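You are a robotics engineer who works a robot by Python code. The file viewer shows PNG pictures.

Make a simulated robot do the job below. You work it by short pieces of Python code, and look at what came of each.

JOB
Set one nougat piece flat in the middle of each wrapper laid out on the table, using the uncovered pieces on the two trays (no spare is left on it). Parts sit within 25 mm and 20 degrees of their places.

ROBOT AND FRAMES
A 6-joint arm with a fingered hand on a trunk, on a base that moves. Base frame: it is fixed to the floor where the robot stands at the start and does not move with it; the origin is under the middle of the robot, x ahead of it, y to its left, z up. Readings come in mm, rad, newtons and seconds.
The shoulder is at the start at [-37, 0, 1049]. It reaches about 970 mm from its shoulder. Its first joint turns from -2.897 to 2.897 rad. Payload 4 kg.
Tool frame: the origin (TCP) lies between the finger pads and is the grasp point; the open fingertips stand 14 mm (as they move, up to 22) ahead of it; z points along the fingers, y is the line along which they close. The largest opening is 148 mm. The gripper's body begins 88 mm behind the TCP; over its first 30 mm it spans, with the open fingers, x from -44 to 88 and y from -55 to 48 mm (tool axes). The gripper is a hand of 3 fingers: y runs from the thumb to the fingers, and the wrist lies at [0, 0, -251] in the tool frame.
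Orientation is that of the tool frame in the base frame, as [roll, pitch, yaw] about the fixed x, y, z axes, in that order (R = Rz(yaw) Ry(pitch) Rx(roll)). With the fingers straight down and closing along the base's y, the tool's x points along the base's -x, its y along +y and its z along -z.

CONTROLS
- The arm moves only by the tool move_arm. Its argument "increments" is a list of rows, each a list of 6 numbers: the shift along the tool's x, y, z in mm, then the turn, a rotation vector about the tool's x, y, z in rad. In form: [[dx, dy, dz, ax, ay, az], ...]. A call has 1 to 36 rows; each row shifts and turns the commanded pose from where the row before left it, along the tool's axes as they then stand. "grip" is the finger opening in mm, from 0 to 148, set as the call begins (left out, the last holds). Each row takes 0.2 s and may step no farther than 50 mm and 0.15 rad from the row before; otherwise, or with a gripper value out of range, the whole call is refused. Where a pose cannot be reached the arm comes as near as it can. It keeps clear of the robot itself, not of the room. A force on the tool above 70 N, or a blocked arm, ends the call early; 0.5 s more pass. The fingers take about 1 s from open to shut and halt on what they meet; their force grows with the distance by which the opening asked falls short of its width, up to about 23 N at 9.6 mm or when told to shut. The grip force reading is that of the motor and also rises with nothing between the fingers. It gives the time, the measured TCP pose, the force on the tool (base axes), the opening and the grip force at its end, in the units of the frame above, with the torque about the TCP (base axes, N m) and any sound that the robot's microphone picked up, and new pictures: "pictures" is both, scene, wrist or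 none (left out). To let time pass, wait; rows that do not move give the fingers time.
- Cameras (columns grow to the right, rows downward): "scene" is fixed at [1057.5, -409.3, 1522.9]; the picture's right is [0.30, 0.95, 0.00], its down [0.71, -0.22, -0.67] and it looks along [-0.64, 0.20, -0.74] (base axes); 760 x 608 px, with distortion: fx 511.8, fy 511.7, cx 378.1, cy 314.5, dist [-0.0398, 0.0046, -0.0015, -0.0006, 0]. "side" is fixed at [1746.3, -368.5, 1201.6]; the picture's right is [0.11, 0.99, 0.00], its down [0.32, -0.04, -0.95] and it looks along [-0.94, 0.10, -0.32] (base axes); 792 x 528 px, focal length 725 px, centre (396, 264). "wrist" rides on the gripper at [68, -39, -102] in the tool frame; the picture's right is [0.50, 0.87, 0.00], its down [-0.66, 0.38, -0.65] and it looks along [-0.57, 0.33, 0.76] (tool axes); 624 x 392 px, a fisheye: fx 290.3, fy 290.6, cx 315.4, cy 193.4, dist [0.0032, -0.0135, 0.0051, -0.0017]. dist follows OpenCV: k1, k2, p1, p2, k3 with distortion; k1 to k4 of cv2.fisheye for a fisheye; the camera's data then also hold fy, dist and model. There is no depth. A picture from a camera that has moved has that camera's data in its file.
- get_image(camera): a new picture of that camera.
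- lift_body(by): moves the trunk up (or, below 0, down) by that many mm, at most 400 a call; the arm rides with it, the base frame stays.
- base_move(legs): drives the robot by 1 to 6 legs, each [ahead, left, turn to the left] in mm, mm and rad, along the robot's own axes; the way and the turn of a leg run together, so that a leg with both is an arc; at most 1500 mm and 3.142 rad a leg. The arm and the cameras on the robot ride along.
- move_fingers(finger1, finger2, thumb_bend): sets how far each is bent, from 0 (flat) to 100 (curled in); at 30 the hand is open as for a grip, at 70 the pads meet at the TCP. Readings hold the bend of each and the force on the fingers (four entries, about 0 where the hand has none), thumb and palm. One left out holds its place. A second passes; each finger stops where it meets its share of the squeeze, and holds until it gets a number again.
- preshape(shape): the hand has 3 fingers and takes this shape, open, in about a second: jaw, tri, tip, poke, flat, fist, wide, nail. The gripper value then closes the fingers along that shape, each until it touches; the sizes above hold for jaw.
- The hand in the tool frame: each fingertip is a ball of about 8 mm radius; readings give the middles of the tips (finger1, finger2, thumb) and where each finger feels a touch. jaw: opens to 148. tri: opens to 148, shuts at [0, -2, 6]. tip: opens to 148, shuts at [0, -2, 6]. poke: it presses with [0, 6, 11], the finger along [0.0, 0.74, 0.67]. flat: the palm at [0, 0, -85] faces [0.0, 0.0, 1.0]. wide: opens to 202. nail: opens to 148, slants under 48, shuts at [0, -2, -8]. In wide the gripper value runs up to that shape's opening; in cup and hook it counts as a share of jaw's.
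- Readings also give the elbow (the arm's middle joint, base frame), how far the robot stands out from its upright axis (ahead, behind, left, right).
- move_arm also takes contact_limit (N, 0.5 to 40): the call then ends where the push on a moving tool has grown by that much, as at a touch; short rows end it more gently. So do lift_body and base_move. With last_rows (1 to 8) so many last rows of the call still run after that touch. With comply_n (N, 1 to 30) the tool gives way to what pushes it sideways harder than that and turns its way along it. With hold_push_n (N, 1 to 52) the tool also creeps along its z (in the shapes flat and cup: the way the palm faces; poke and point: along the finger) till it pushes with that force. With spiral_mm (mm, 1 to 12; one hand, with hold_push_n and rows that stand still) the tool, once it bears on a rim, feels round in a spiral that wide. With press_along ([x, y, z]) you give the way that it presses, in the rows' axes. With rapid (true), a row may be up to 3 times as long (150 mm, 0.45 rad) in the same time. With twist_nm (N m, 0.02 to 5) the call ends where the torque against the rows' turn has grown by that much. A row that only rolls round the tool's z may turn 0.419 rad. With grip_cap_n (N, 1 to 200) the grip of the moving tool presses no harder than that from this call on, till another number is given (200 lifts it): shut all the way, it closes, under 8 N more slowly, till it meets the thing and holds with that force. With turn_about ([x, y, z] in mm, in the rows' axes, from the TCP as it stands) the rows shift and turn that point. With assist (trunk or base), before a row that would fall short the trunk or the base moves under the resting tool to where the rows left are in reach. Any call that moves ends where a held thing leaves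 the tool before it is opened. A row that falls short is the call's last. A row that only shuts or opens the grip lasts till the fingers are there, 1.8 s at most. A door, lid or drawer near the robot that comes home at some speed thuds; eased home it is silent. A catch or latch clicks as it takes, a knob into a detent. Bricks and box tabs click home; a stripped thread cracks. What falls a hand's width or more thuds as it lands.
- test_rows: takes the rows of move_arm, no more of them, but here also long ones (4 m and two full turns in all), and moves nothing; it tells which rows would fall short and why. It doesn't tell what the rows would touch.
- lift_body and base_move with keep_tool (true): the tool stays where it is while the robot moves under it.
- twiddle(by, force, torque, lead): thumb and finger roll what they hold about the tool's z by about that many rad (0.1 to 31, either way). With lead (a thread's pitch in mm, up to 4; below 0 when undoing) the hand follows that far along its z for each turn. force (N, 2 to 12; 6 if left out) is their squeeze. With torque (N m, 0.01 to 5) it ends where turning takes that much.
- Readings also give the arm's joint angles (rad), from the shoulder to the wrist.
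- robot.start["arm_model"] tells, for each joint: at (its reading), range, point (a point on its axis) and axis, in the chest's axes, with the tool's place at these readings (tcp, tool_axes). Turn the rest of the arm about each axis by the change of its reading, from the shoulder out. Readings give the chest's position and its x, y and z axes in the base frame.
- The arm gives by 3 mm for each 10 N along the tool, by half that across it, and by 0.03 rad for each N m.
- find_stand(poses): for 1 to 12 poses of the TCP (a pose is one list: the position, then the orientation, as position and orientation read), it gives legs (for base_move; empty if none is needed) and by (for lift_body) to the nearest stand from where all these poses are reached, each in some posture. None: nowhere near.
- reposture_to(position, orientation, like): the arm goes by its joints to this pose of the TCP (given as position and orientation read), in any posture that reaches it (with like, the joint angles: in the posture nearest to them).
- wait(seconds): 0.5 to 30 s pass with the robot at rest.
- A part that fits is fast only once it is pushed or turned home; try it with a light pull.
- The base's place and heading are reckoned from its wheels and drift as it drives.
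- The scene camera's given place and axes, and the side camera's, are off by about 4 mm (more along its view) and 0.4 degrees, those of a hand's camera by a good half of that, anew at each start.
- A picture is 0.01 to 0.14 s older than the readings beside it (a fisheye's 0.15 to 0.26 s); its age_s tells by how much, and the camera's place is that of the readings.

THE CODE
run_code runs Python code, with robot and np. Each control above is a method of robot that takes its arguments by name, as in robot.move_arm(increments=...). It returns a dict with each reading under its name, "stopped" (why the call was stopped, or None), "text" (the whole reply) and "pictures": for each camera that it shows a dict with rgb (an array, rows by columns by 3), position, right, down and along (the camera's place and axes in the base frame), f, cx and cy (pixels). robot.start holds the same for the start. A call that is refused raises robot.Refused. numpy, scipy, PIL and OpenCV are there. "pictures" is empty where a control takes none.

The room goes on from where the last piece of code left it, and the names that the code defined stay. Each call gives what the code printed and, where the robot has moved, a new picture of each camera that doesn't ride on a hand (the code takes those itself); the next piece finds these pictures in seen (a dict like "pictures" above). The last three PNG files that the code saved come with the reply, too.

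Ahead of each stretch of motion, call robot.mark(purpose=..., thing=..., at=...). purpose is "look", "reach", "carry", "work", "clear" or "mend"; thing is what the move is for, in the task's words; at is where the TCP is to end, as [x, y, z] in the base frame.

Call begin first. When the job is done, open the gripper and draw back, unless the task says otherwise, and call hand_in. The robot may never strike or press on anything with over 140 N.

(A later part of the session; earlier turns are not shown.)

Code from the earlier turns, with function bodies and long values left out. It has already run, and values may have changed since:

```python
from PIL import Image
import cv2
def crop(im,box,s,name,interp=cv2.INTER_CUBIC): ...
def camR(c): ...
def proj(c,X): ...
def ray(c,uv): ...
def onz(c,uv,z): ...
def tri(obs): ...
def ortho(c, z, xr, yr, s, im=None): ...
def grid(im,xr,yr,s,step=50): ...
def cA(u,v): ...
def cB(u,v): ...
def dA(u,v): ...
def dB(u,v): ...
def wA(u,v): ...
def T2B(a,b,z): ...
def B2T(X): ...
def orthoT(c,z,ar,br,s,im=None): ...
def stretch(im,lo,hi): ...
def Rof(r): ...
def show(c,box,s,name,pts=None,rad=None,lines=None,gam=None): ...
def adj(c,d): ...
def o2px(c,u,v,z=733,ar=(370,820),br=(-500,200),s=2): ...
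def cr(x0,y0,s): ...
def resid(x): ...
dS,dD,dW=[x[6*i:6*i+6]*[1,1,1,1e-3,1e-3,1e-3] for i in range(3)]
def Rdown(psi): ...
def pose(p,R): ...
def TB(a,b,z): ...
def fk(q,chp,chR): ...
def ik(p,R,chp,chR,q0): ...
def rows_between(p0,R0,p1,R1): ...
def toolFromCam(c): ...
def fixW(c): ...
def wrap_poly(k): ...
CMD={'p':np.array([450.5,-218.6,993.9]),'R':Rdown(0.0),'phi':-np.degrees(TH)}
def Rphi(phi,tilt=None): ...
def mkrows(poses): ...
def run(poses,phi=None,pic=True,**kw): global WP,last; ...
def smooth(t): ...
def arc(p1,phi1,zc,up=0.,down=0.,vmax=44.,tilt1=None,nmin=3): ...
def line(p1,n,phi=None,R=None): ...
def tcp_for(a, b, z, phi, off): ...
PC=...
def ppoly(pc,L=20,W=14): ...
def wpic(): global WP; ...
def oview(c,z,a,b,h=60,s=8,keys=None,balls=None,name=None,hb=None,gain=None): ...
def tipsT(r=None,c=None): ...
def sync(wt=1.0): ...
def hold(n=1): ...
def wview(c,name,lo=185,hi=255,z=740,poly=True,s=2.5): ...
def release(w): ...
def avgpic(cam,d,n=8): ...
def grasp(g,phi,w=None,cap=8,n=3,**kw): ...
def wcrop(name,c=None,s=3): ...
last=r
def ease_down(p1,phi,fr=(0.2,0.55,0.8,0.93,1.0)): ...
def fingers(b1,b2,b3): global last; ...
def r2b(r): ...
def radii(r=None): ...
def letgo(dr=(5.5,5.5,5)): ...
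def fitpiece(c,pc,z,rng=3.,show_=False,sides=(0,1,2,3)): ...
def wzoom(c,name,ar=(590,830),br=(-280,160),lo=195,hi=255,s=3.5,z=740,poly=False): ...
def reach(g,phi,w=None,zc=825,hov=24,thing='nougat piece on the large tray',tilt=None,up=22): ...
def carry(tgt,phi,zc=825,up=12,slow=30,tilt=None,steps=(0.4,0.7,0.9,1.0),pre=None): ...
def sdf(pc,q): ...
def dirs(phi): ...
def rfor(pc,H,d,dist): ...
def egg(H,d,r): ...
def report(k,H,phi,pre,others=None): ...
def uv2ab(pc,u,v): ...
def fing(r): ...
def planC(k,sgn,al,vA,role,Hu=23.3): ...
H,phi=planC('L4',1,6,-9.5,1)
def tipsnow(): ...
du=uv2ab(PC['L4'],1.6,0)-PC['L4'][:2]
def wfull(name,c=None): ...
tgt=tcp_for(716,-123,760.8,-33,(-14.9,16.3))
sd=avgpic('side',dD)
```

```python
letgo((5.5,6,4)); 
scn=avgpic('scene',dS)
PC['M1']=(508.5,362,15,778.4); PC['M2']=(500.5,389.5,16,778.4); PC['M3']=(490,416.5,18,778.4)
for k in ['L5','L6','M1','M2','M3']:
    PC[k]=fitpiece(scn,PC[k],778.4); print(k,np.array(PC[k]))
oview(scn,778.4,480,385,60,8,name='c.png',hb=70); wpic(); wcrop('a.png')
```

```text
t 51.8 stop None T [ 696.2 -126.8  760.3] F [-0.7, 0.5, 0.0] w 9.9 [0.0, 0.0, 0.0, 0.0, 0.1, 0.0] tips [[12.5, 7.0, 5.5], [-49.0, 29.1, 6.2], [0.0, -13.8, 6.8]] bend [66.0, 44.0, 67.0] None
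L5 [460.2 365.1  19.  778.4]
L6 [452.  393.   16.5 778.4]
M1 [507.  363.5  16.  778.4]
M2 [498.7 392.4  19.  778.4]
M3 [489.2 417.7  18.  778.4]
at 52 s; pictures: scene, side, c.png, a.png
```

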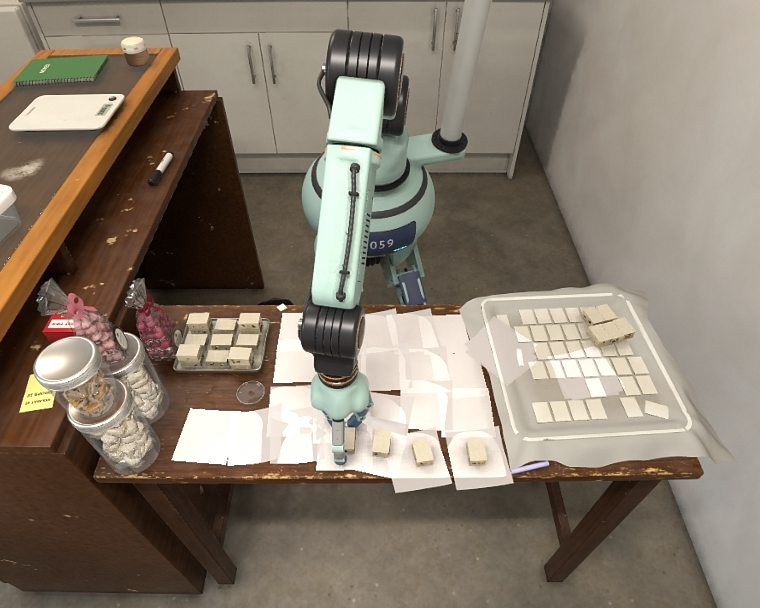

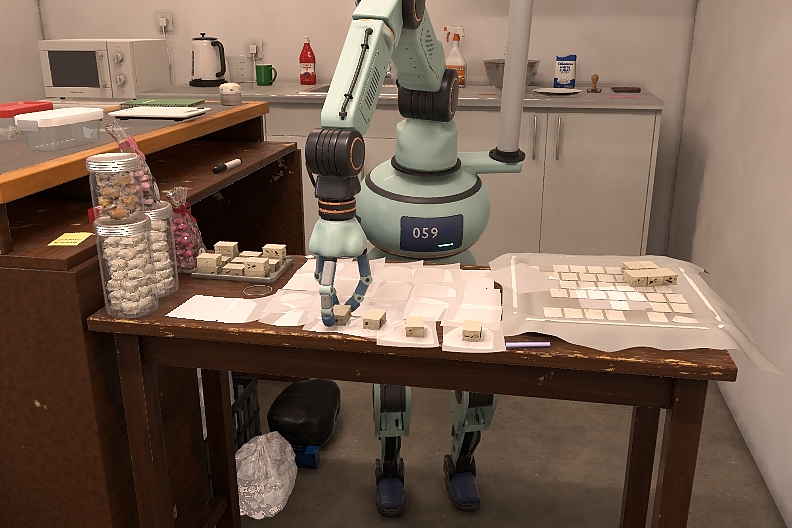

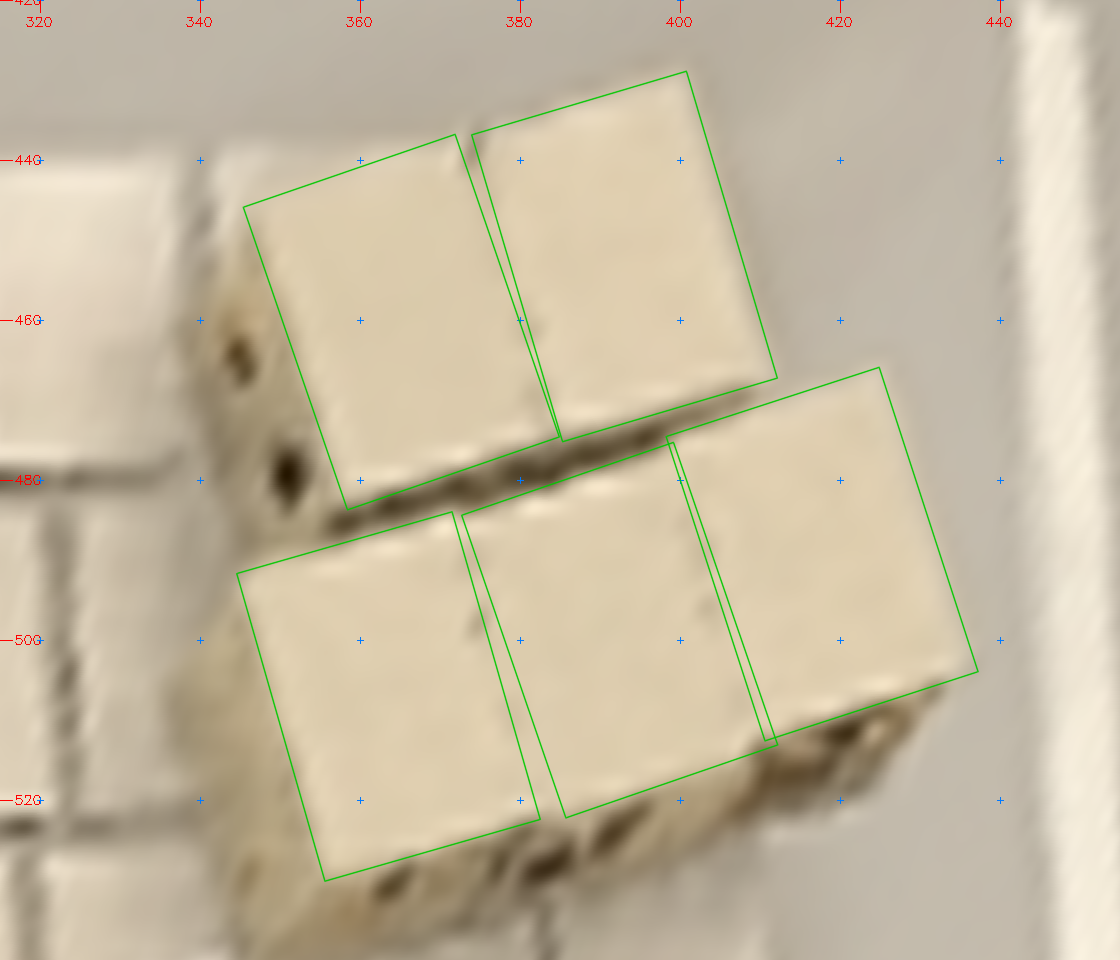

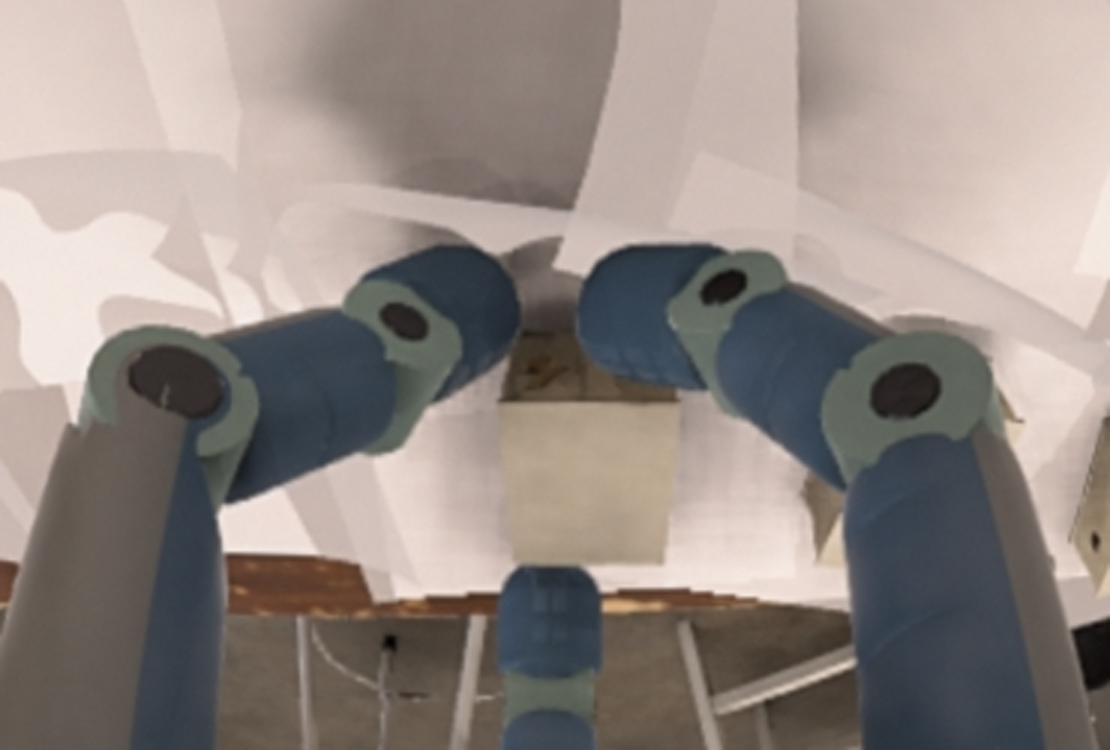

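```python
PC['L5']=(460.2,365.0,17.5,778.4); PC['M2']=(499,391.5,17.5,778.4); PC['M3']=(489.2,418,18,778.4); PC['M1']=(507.2,363.8,16,778.4)
H,phi=planC('M1',-1,7,-10,0); phi=(phi+180)%360-180; print(H,phi)
report('M1',H,phi,[56.5,13.5,19])
reach(TB(*H,780.6),phi,zc=828,up=24,hov=22)
FOFF=np.array([0.5,1.8,0.5])
fing([56.5,13.5,19]); wpic()
oview(fixW(WP),778.4,500,370,50,9,balls=tipsT(c=WP),name='a.png',hb=65)
scn=avgpic('scene',dS); wview(scn,'b.png',lo=150)
```

```text
[530.61757327 366.66457472] 53
  f1 touch r 51.8 at uv [-28.1 -10. ]  pre r 56.5 own gap 4.8  others (2.6, 'L5')
  f2 touch r 12.3 at uv [28.1  7.6]  pre r 13.5 own gap 0.6  others (2.4, 'M2')
  f3 touch r 8.0 at uv [ 28.1 -10.1]  pre r 19.0 own gap 7.5  others (18.7, 'M2')
t 55.4 stop None T [530.2 365.1 801.5] err [-0.4 -1.5 -1.1] rot [0. 4. 3.] F [-1.4, 0.0, 0.1] w 9.9 ff 0.0 [0.1, 0.0, 0.0, 0.1, 0.0, 0.0]
   tips [[12.5, 7.0, 5.5], [-49.3, 27.5, 6.3], [0.0, -13.8, 6.8]] bend [66.0, 44.0, 67.0] q [-0.511, 0.742, 0.0, 1.391, -0.115, 0.859, -1.616] {}
t 56.7 stop None T [530.4 365.  801.6] F [-0.3, -0.3, 0.1] w 24.7 [0.1, 0.0, 0.1, 0.0, 0.0, 0.0] tips [[23.1, 13.4, 7.7], [-39.8, 23.2, 8.8], [0.4, -19.0, 6.8]] bend [60.0, 49.0, 64.0] None
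at 57 s; pictures: scene, side, a.png, b.png
```

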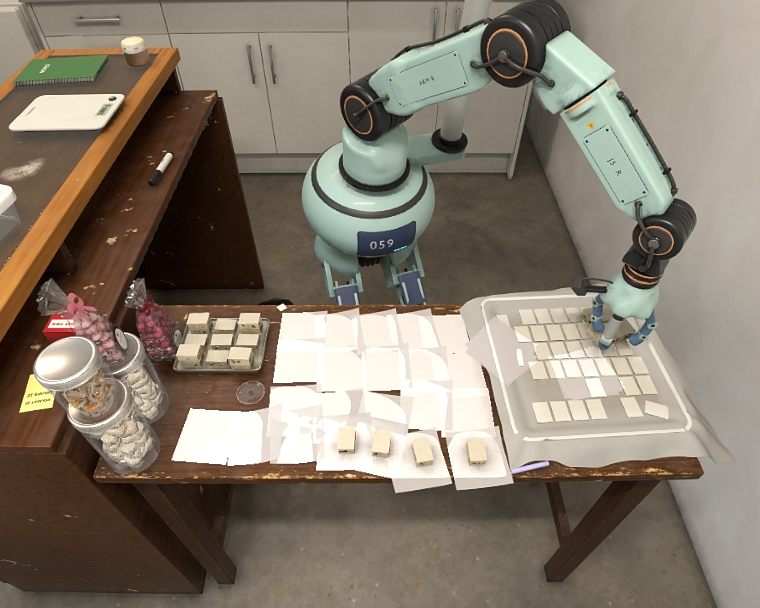

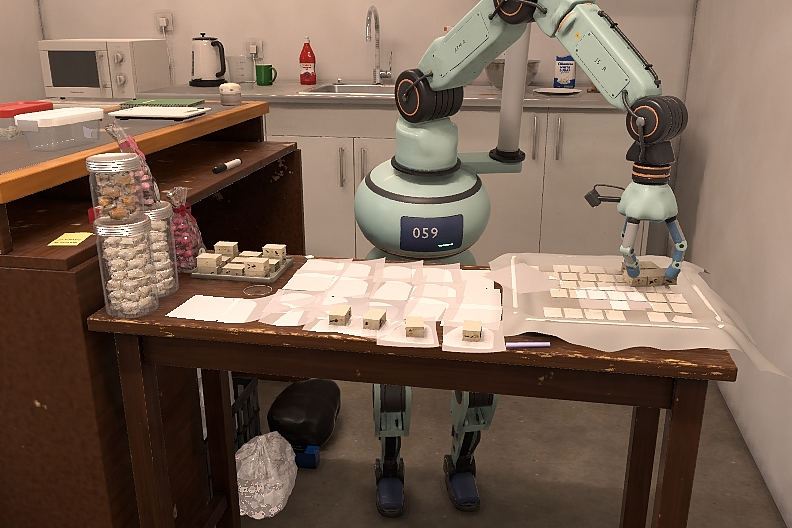

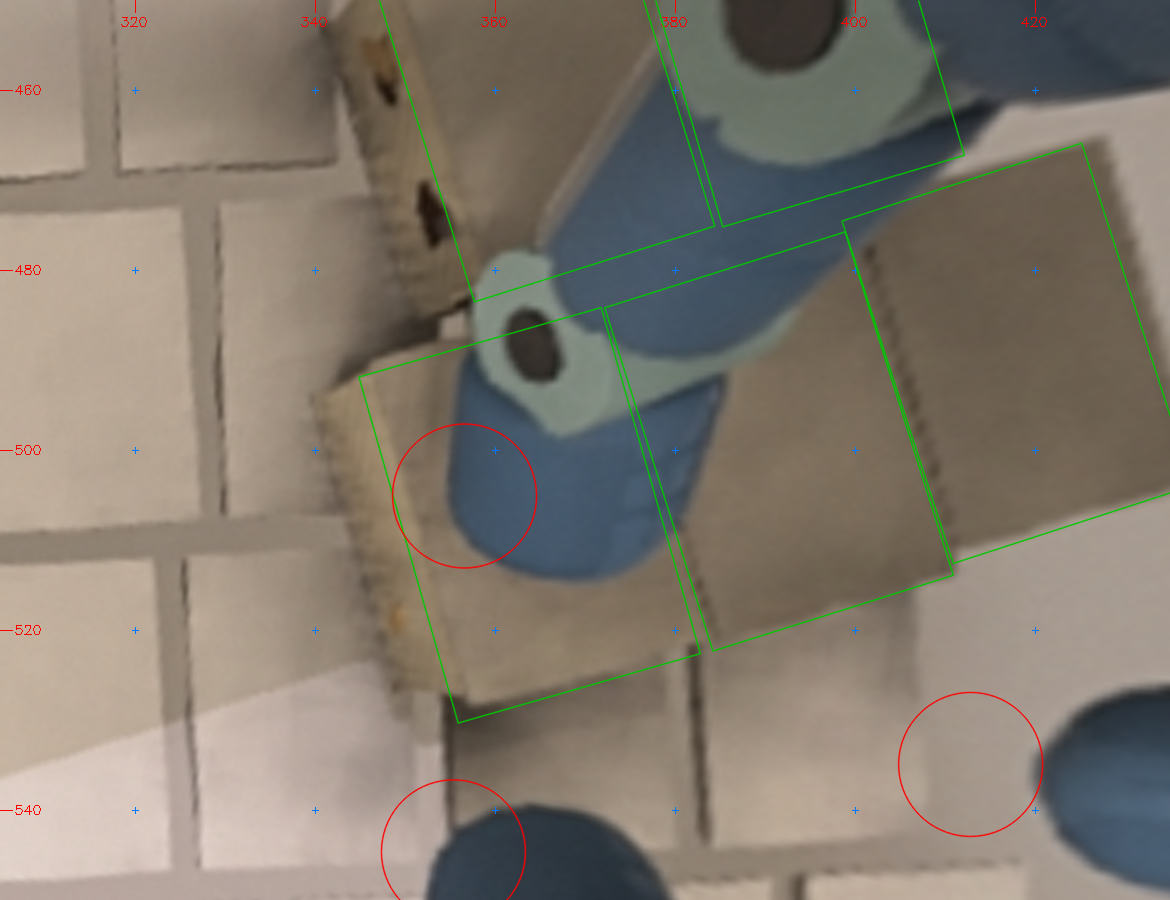

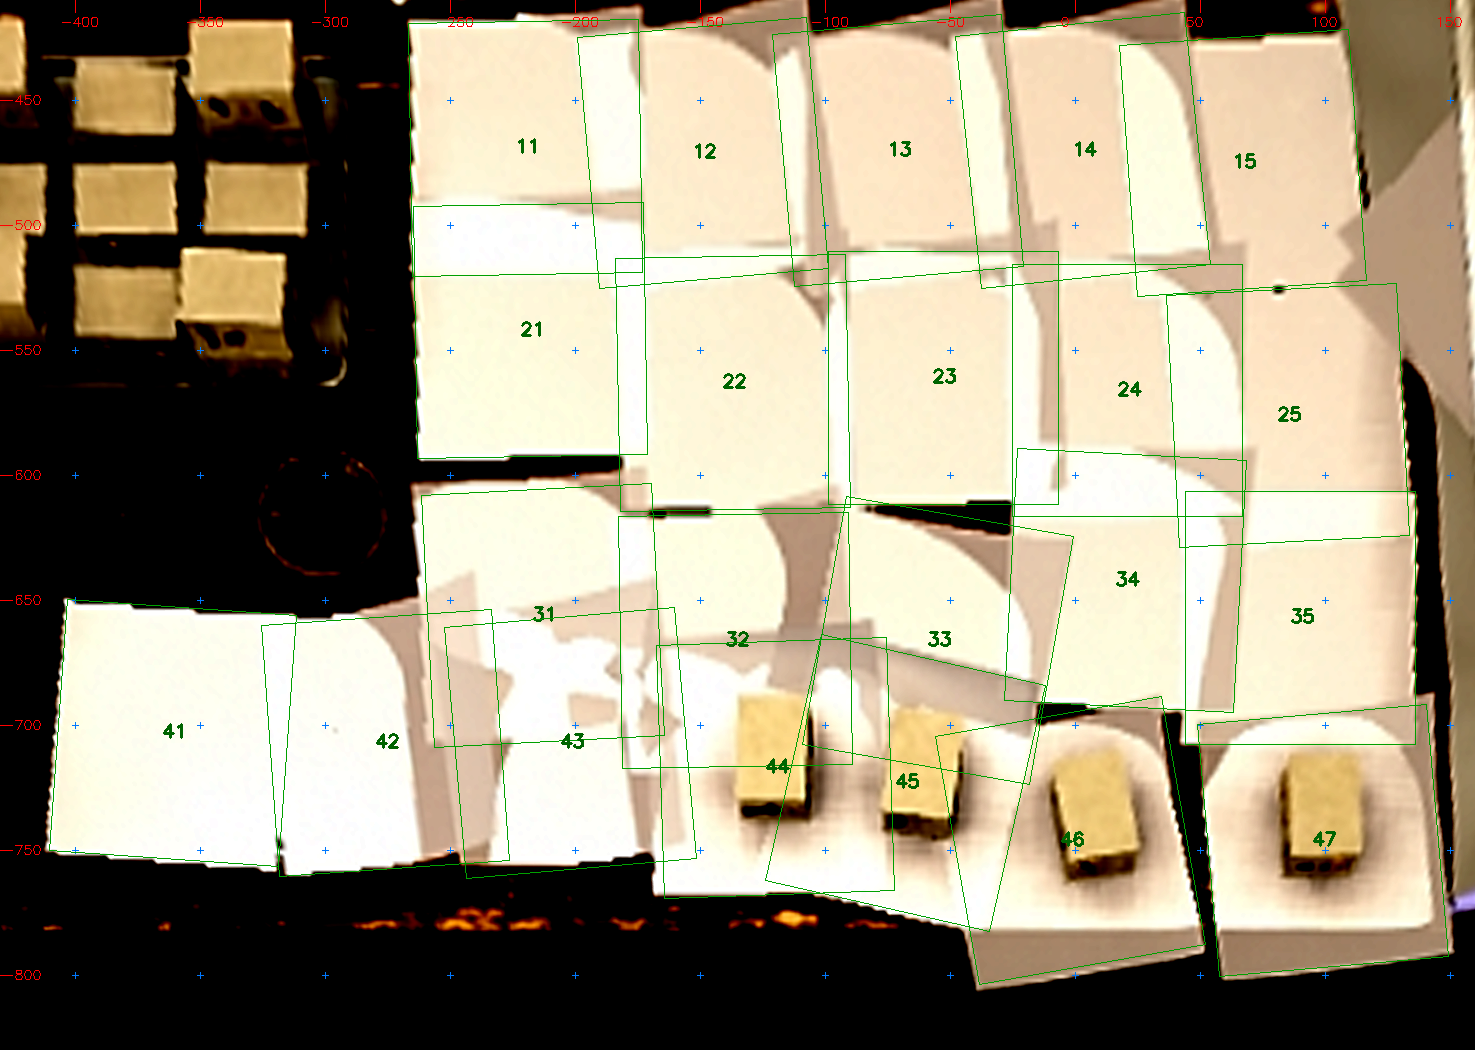

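```python
print(((tipsnow()-CMD['p'])@CMD['R']).round(1))
fing([56.5,18.5,13.5])
print(radii())
```

```text
[[ 23.2  12.7   7.6]
 [-39.5  23.2   9.6]
 [  0.1 -18.5   6.6]]
t 58.0 stop None T [530.4 365.  801.6] F [0.2, -0.7, 0.8] w 37.3 [0.0, 0.0, 0.1, 0.0, 0.0, 0.0] tips [[37.8, 22.1, 8.5], [-22.1, 12.7, 6.8], [0.4, -14.7, 6.2]] bend [50.0, 59.0, 67.0] None
[43.78641342 25.4892134  14.70544117]
at 58 s; pictures: scene, side
```

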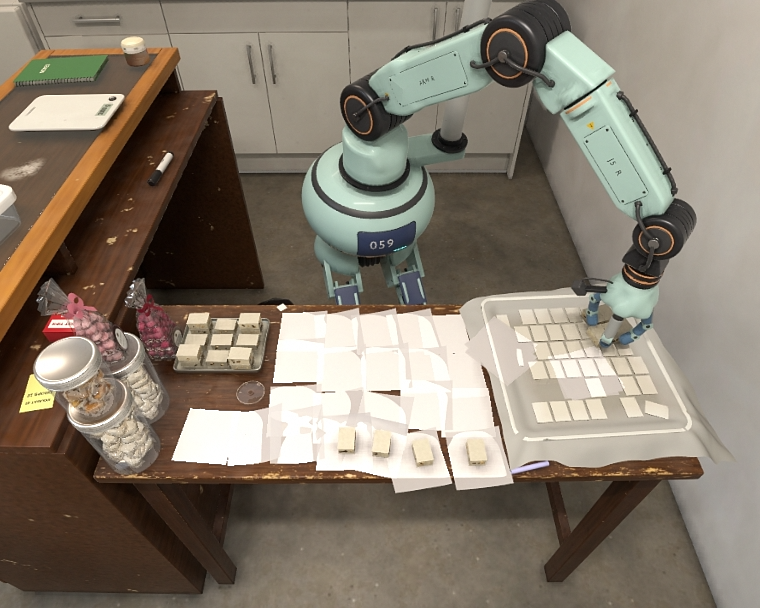

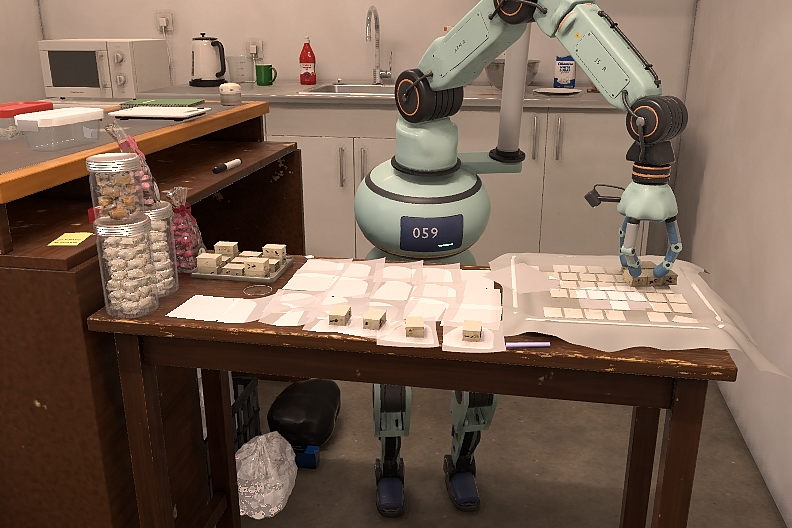

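```python
g=TB(H[0]-0.6,H[1]+0.6,780.6); p_=CMD['p'].copy(); R_=Rphi(phi)
ps=[(np.r_[(p_+(g-p_)*min(1,(i+1)/3))[:2],z],R_) for i,z in enumerate([801.5,800.5,799.5,798.5,797,795,791.5,787,783,780.6])]
run(ps,phi=phi,contact_limit=4,grip_cap_n=12); wpic(); print(radii(),B2T(toolFromCam(WP)[0]))
oview(fixW(WP),778.4,505,365,45,9,balls=tipsT(c=WP),name='a.png',hb=55);
```

```text
t 60.3 stop None T [530.7 366.4 780.9] err [ 0.7 -0.8  0.3] rot [ 1. -0.  4.] F [-0.3, -0.2, -0.5] w 48.9 ff 0.1 [0.0, 0.1, 0.0, 0.1, 0.0, 0.0]
   tips [[49.7, 28.5, 5.8], [-14.6, 9.4, 5.4], [0.4, -14.7, 6.2]] bend [44.0, 65.0, 67.0] q [-0.508, 0.777, 0.0, 1.391, -0.117, 0.82, -1.613] {}
[57.2917097  17.36433126 14.70544117] [528.69346961 366.54764242 779.78927764]
at 60 s; pictures: scene, side, a.png
```

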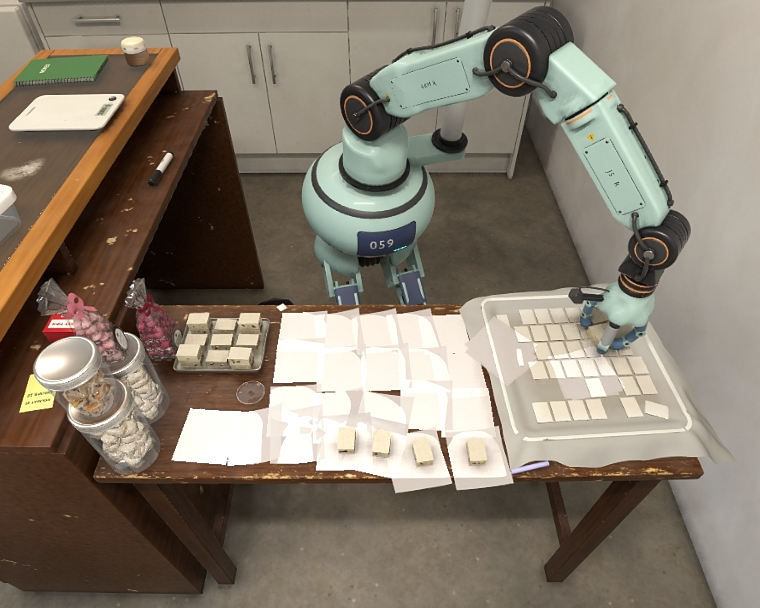

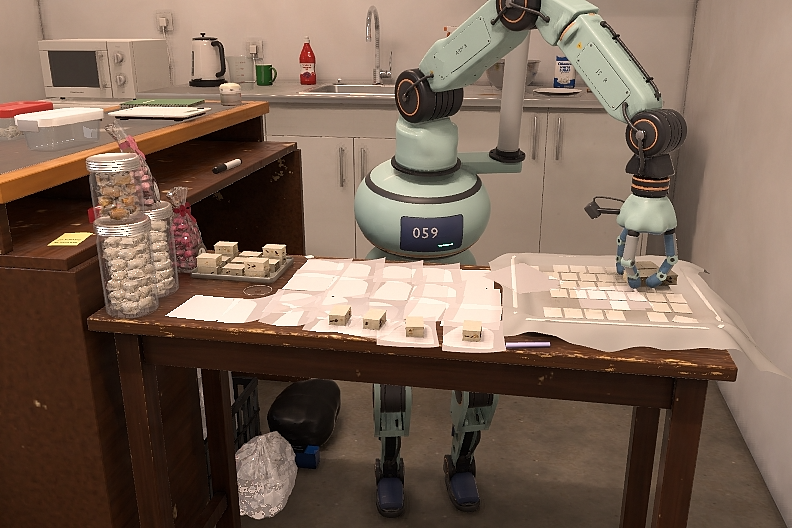

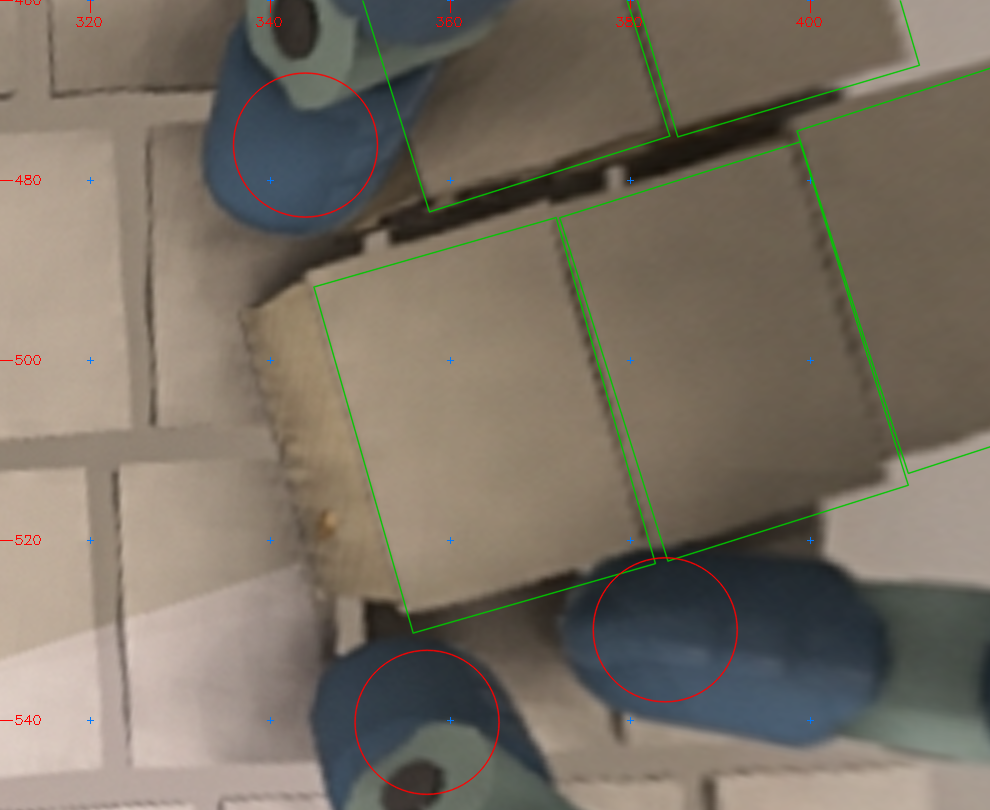

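```python
fingers(*r2b([47,11.3,6.5])); wpic(); print(radii()); wcrop('a.png')
```

```text
t 61.6 stop None T [530.7 366.4 781.2] F [-0.5, -0.7, -0.5] w 38.1 [3.3, 1.2, 0.0, 0.0, 2.2, 0.1] tips [[41.8, 24.6, 5.7], [-11.0, 5.9, 6.6], [0.5, -8.1, 6.4]] bend [48.0, 68.0, 70.0] [[37.3, 20.9, 5.9], [-4.9, 9.4, 5.8], [5.5, -4.5, 5.9]]
[48.50154637 12.48238759  8.11541743]
at 62 s; pictures: scene, side, a.png
```

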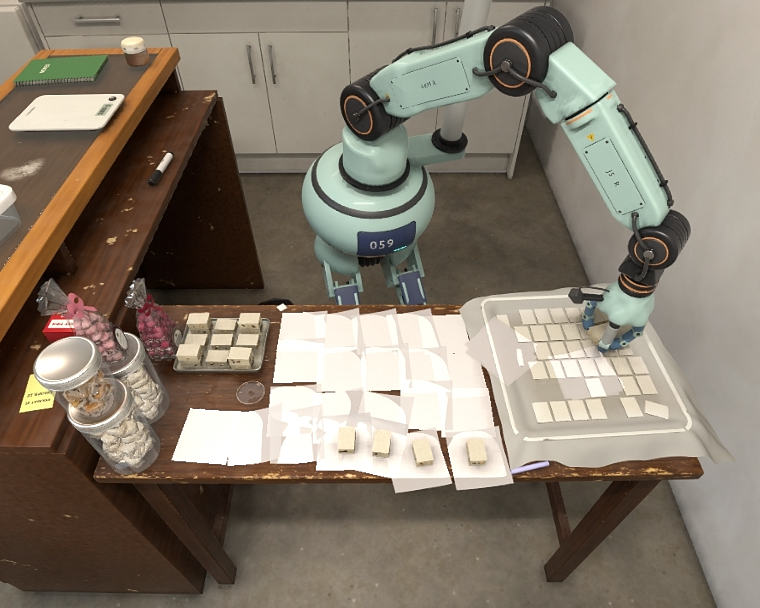

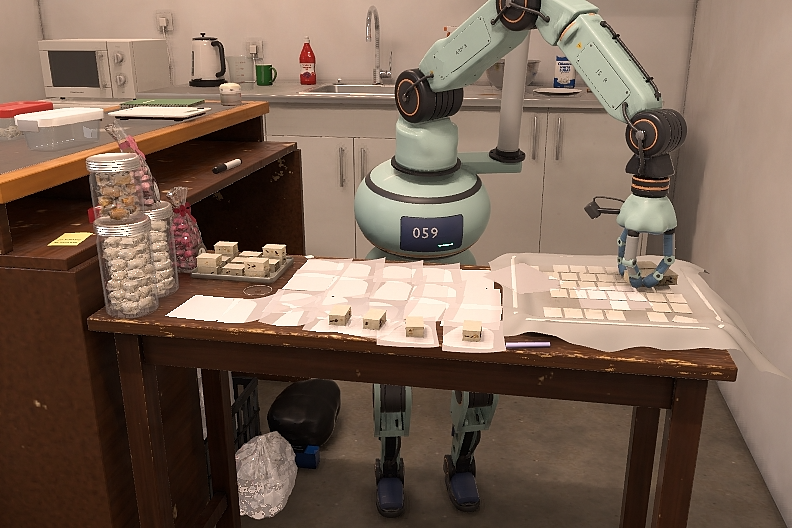

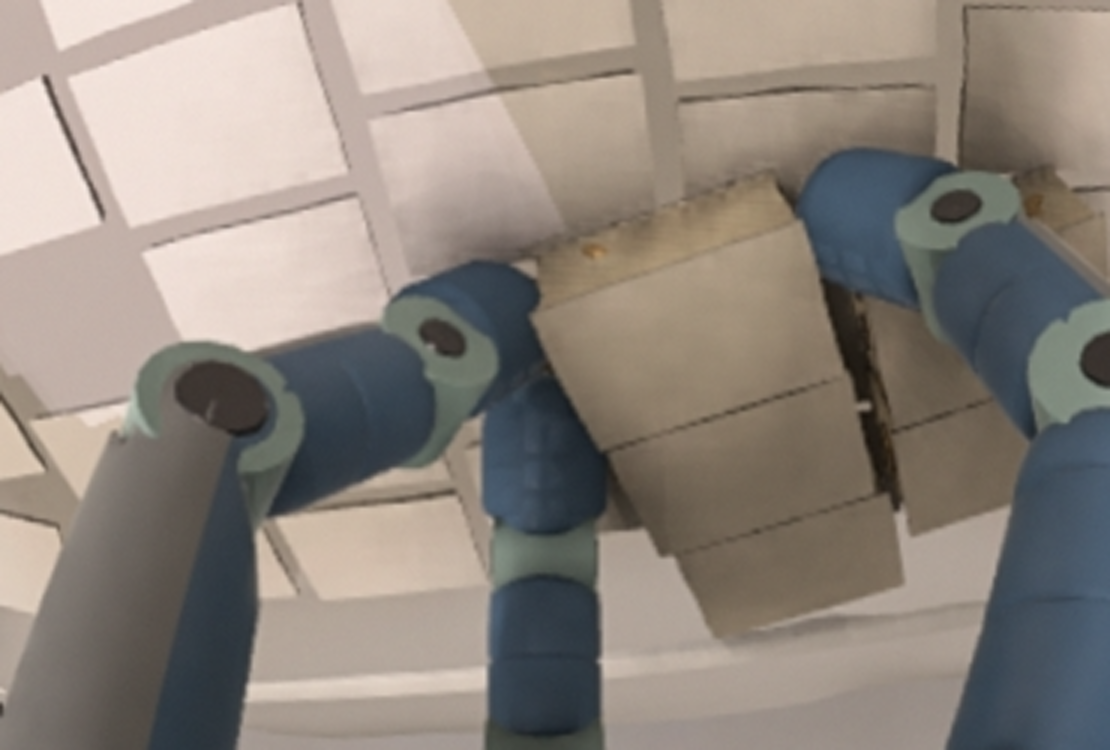

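```python
HELD={}
def took(k,pc=None,floor=760.5):
    pc=pc or PC[k]
    p=(np.array(last['position'])+toolFromCam(WP)[0]+CMD['p'])/3
    o=CMD['R'].T@(TB(pc[0],pc[1],p[2])-p)
    HELD.update(off=o[:2],dphi=CMD['phi']-pc[2],h=p[2]-floor); del PC[k]; print(HELD)
def place(a,b,yaw,zc=822,up=20,slow=20,flip=0,dz=0,steps=(.45,.78,.94,1),tilt=None):
    phi=yaw+HELD['dphi']+flip
    tgt=tcp_for(a,b,739.6+HELD['h']+dz,phi,HELD['off'])
    carry(tgt,phi,zc=zc,up=up,slow=slow,steps=steps,tilt=tilt)
took('M1')
place(657,92,0)
wfull('a.png')
```

```text
{'off': array([15.93775376, 16.2471949 ]), 'dphi': np.int64(37), 'h': np.float64(20.138818400208038)}
t 65.0 stop None T [681.5  88.5 759.9] err [ 2.  -0.1  0.2] rot [-3.  1.  3.] F [0.1, 0.6, -0.4] w 38.0 ff 3.4 [3.4, 1.3, 0.0, 0.1, 2.1, 0.0]
   tips [[43.5, 24.3, 4.8], [-10.0, 6.7, 5.2], [-0.1, -7.9, 5.2]] bend [48.0, 68.0, 69.0] q [0.031, 0.763, 0.0, 1.452, 0.003, 0.749, -1.95] {'touch': [[37.7, 20.1, 5.6], [-4.2, 10.2, 5.9], [4.9, -3.9, 4.9]]}
at 65 s; pictures: scene, side, a.png
```

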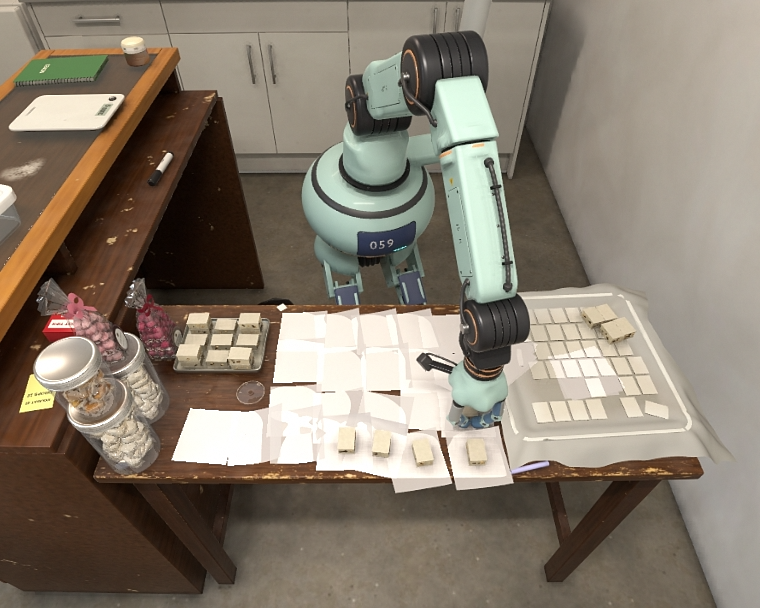

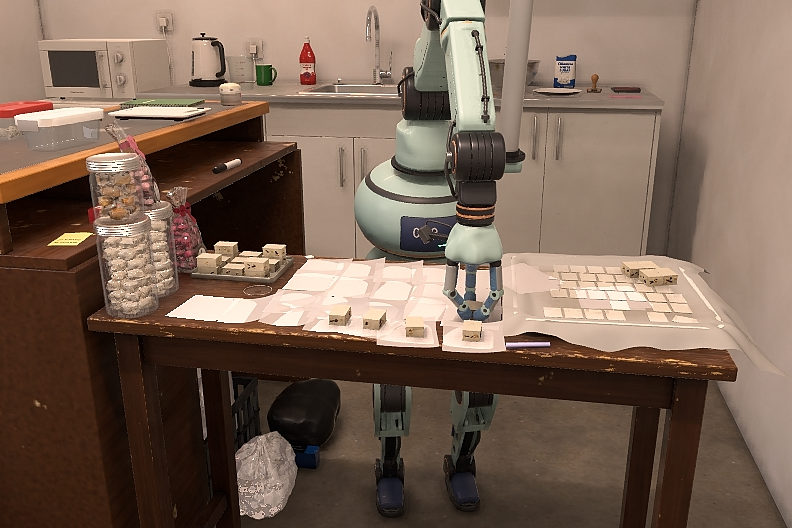

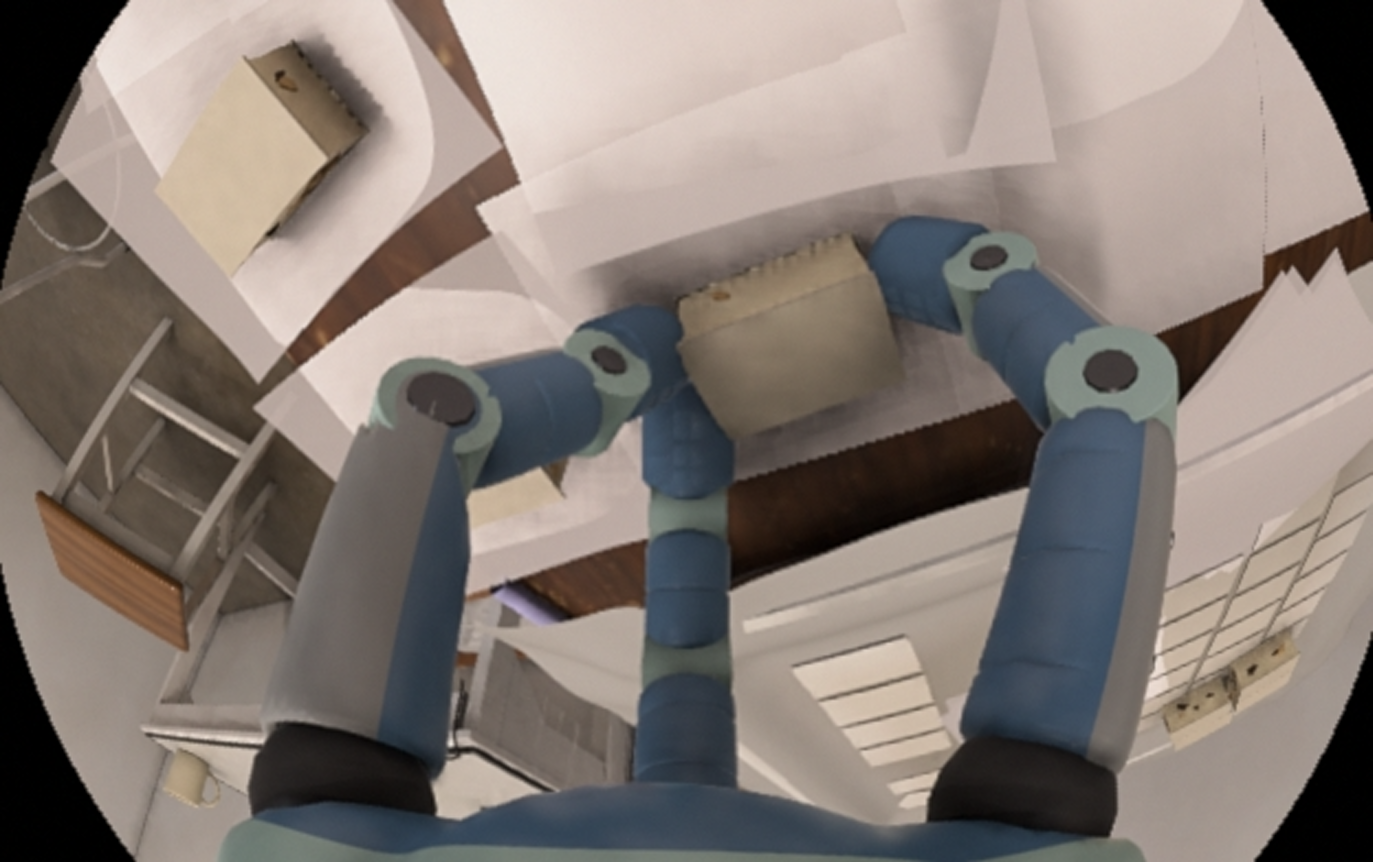

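```python
def letgo_to(r):
    robot.mark(purpose='clear',thing='nougat piece on its wrapper',at=CMD['p'].round().tolist())
    fingers(*r2b(r))
letgo_to([57,15.5,15])
scn=avgpic('scene',dS)
for k in ['L5','L6','M2','M3']:
    PC[k]=fitpiece(scn,PC[k],778.4,rng=2.25); print(k,np.array(PC[k]))
oview(scn,778.4,480,395,55,8,name='c.png',hb=60)
H,phi=planC('M3',-1,7,11,0,Hu=24.3); phi=(phi+180)%360-180; print(H,phi,radii())
report('M3',H,phi,radii())
```

```text
t 66.0 stop None T [681.4  88.5 760. ] F [0.2, 0.4, 0.5] w 52.6 [0.0, 0.0, 0.0, 0.0, 0.0, 0.0] tips [[50.9, 28.8, 5.8], [-15.4, 9.4, 5.5], [0.9, -15.1, 5.9]] bend [43.0, 65.0, 66.0] None
L5 [459.9 365.   19.  778.4]
L6 [452.  393.   16.5 778.4]
M2 [499.  391.2  18.5 778.4]
M3 [488.8 418.   19.  778.4]
[510.28553074 430.24023764] 42.0 [58.48290348 18.04217282 15.12679741]
  f1 touch r 52.8 at uv [-28.1  11. ]  pre r 58.5 own gap 5.7  others (1.3, 'L6')
  f2 touch r 6.3 at uv [28.1  9.6]  pre r 18.0 own gap 8.0  others (17.5, 'M2')
  f3 touch r 9.7 at uv [28.1 -4.4]  pre r 15.1 own gap 2.2  others (2.6, 'M2')
at 66 s; pictures: scene, side, c.png
```

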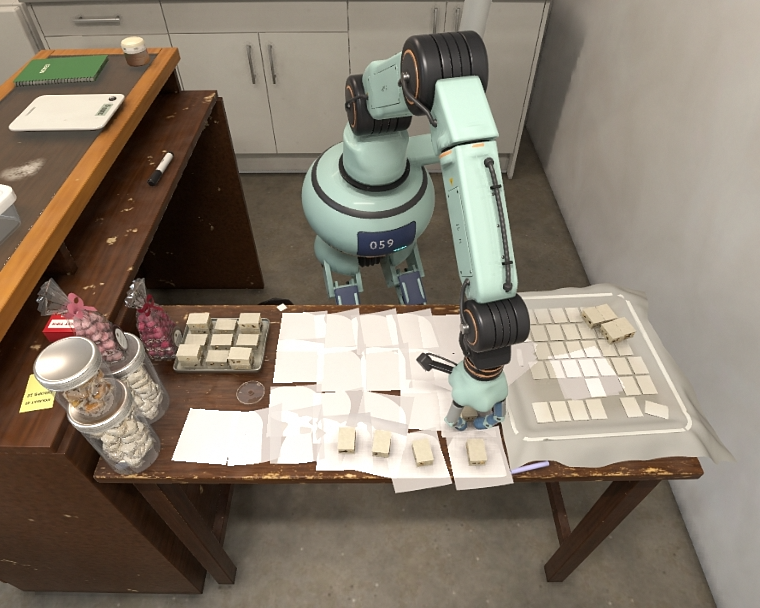

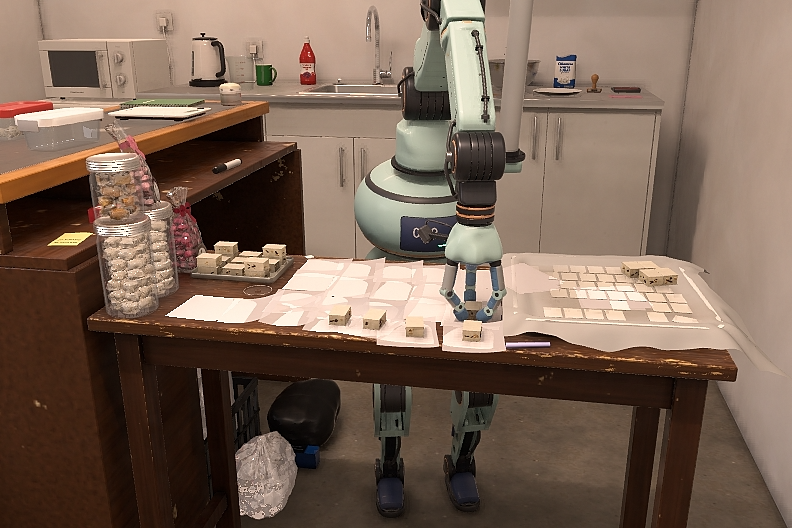

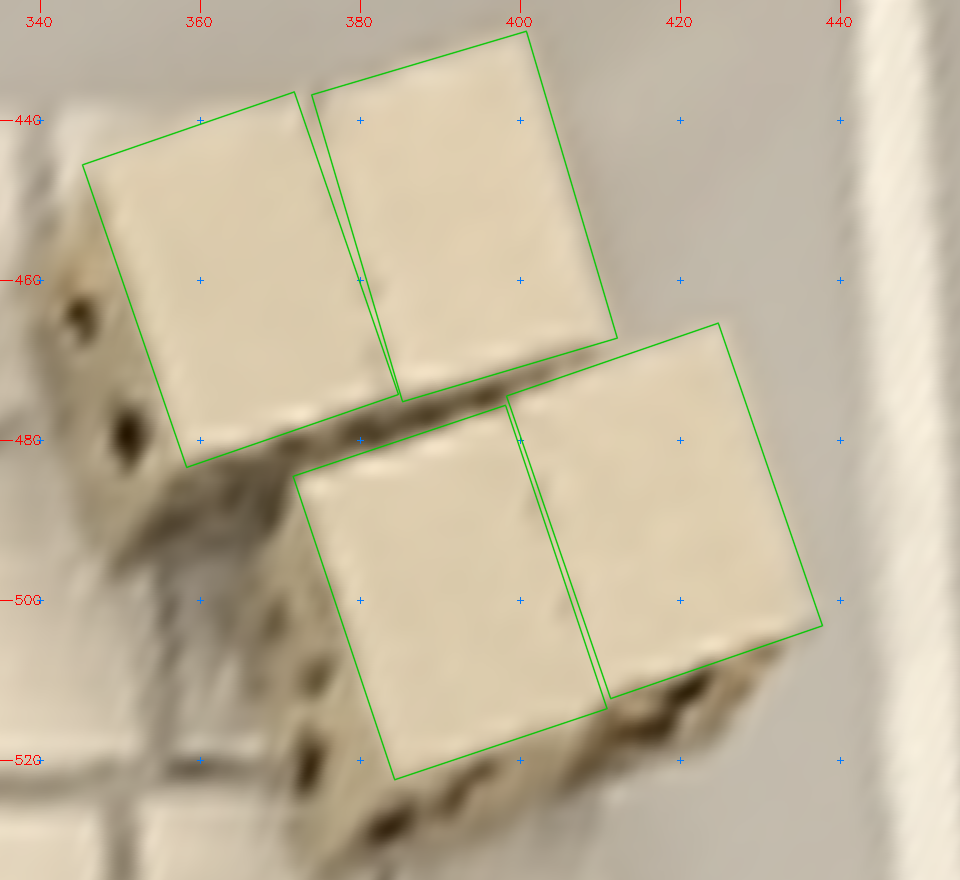

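```python
H,phi=planC('M3',-1,7,10,0,Hu=24.0); phi=(phi+180)%360-180
H0=H+(uv2ab(PC['M3'],0.8,2.5)-PC['M3'][:2]); report('M3',H0,phi,radii())
reach(TB(*H0,780.6),phi,zc=822,up=22,hov=20)
oview(fixW(WP),778.4,485,415,50,9,balls=tipsT(c=WP),name='a.png',hb=60)
scn=avgpic('scene',dS); wview(scn,'b.png',lo=150)
```

```text
f1 touch r 53.3 at uv [-28.1  12.6]  pre r 58.5 own gap 5.2  others (2.9, 'L6')
  f2 touch r 5.5 at uv [28.1 10.5]  pre r 18.0 own gap 9.0  others (18.3, 'M2')
  f3 touch r 8.4 at uv [28.1 -1.7]  pre r 15.1 own gap 2.7  others (3.6, 'M2')
t 68.8 stop None T [508.  431.  800.9] err [-2.3 -0.8  0.3] rot [ 1.  0. -2.] F [-0.3, 0.3, -0.2] w 52.1 ff 0.1 [0.0, 0.0, 0.0, 0.0, 0.0, 0.0]
   tips [[50.9, 28.8, 5.8], [-15.4, 9.4, 5.5], [0.9, -15.1, 5.9]] bend [43.0, 65.0, 66.0] q [-0.609, 0.84, 0.0, 1.208, -0.126, 0.949, -1.323] {}
at 69 s; pictures: scene, side, a.png, b.png
```

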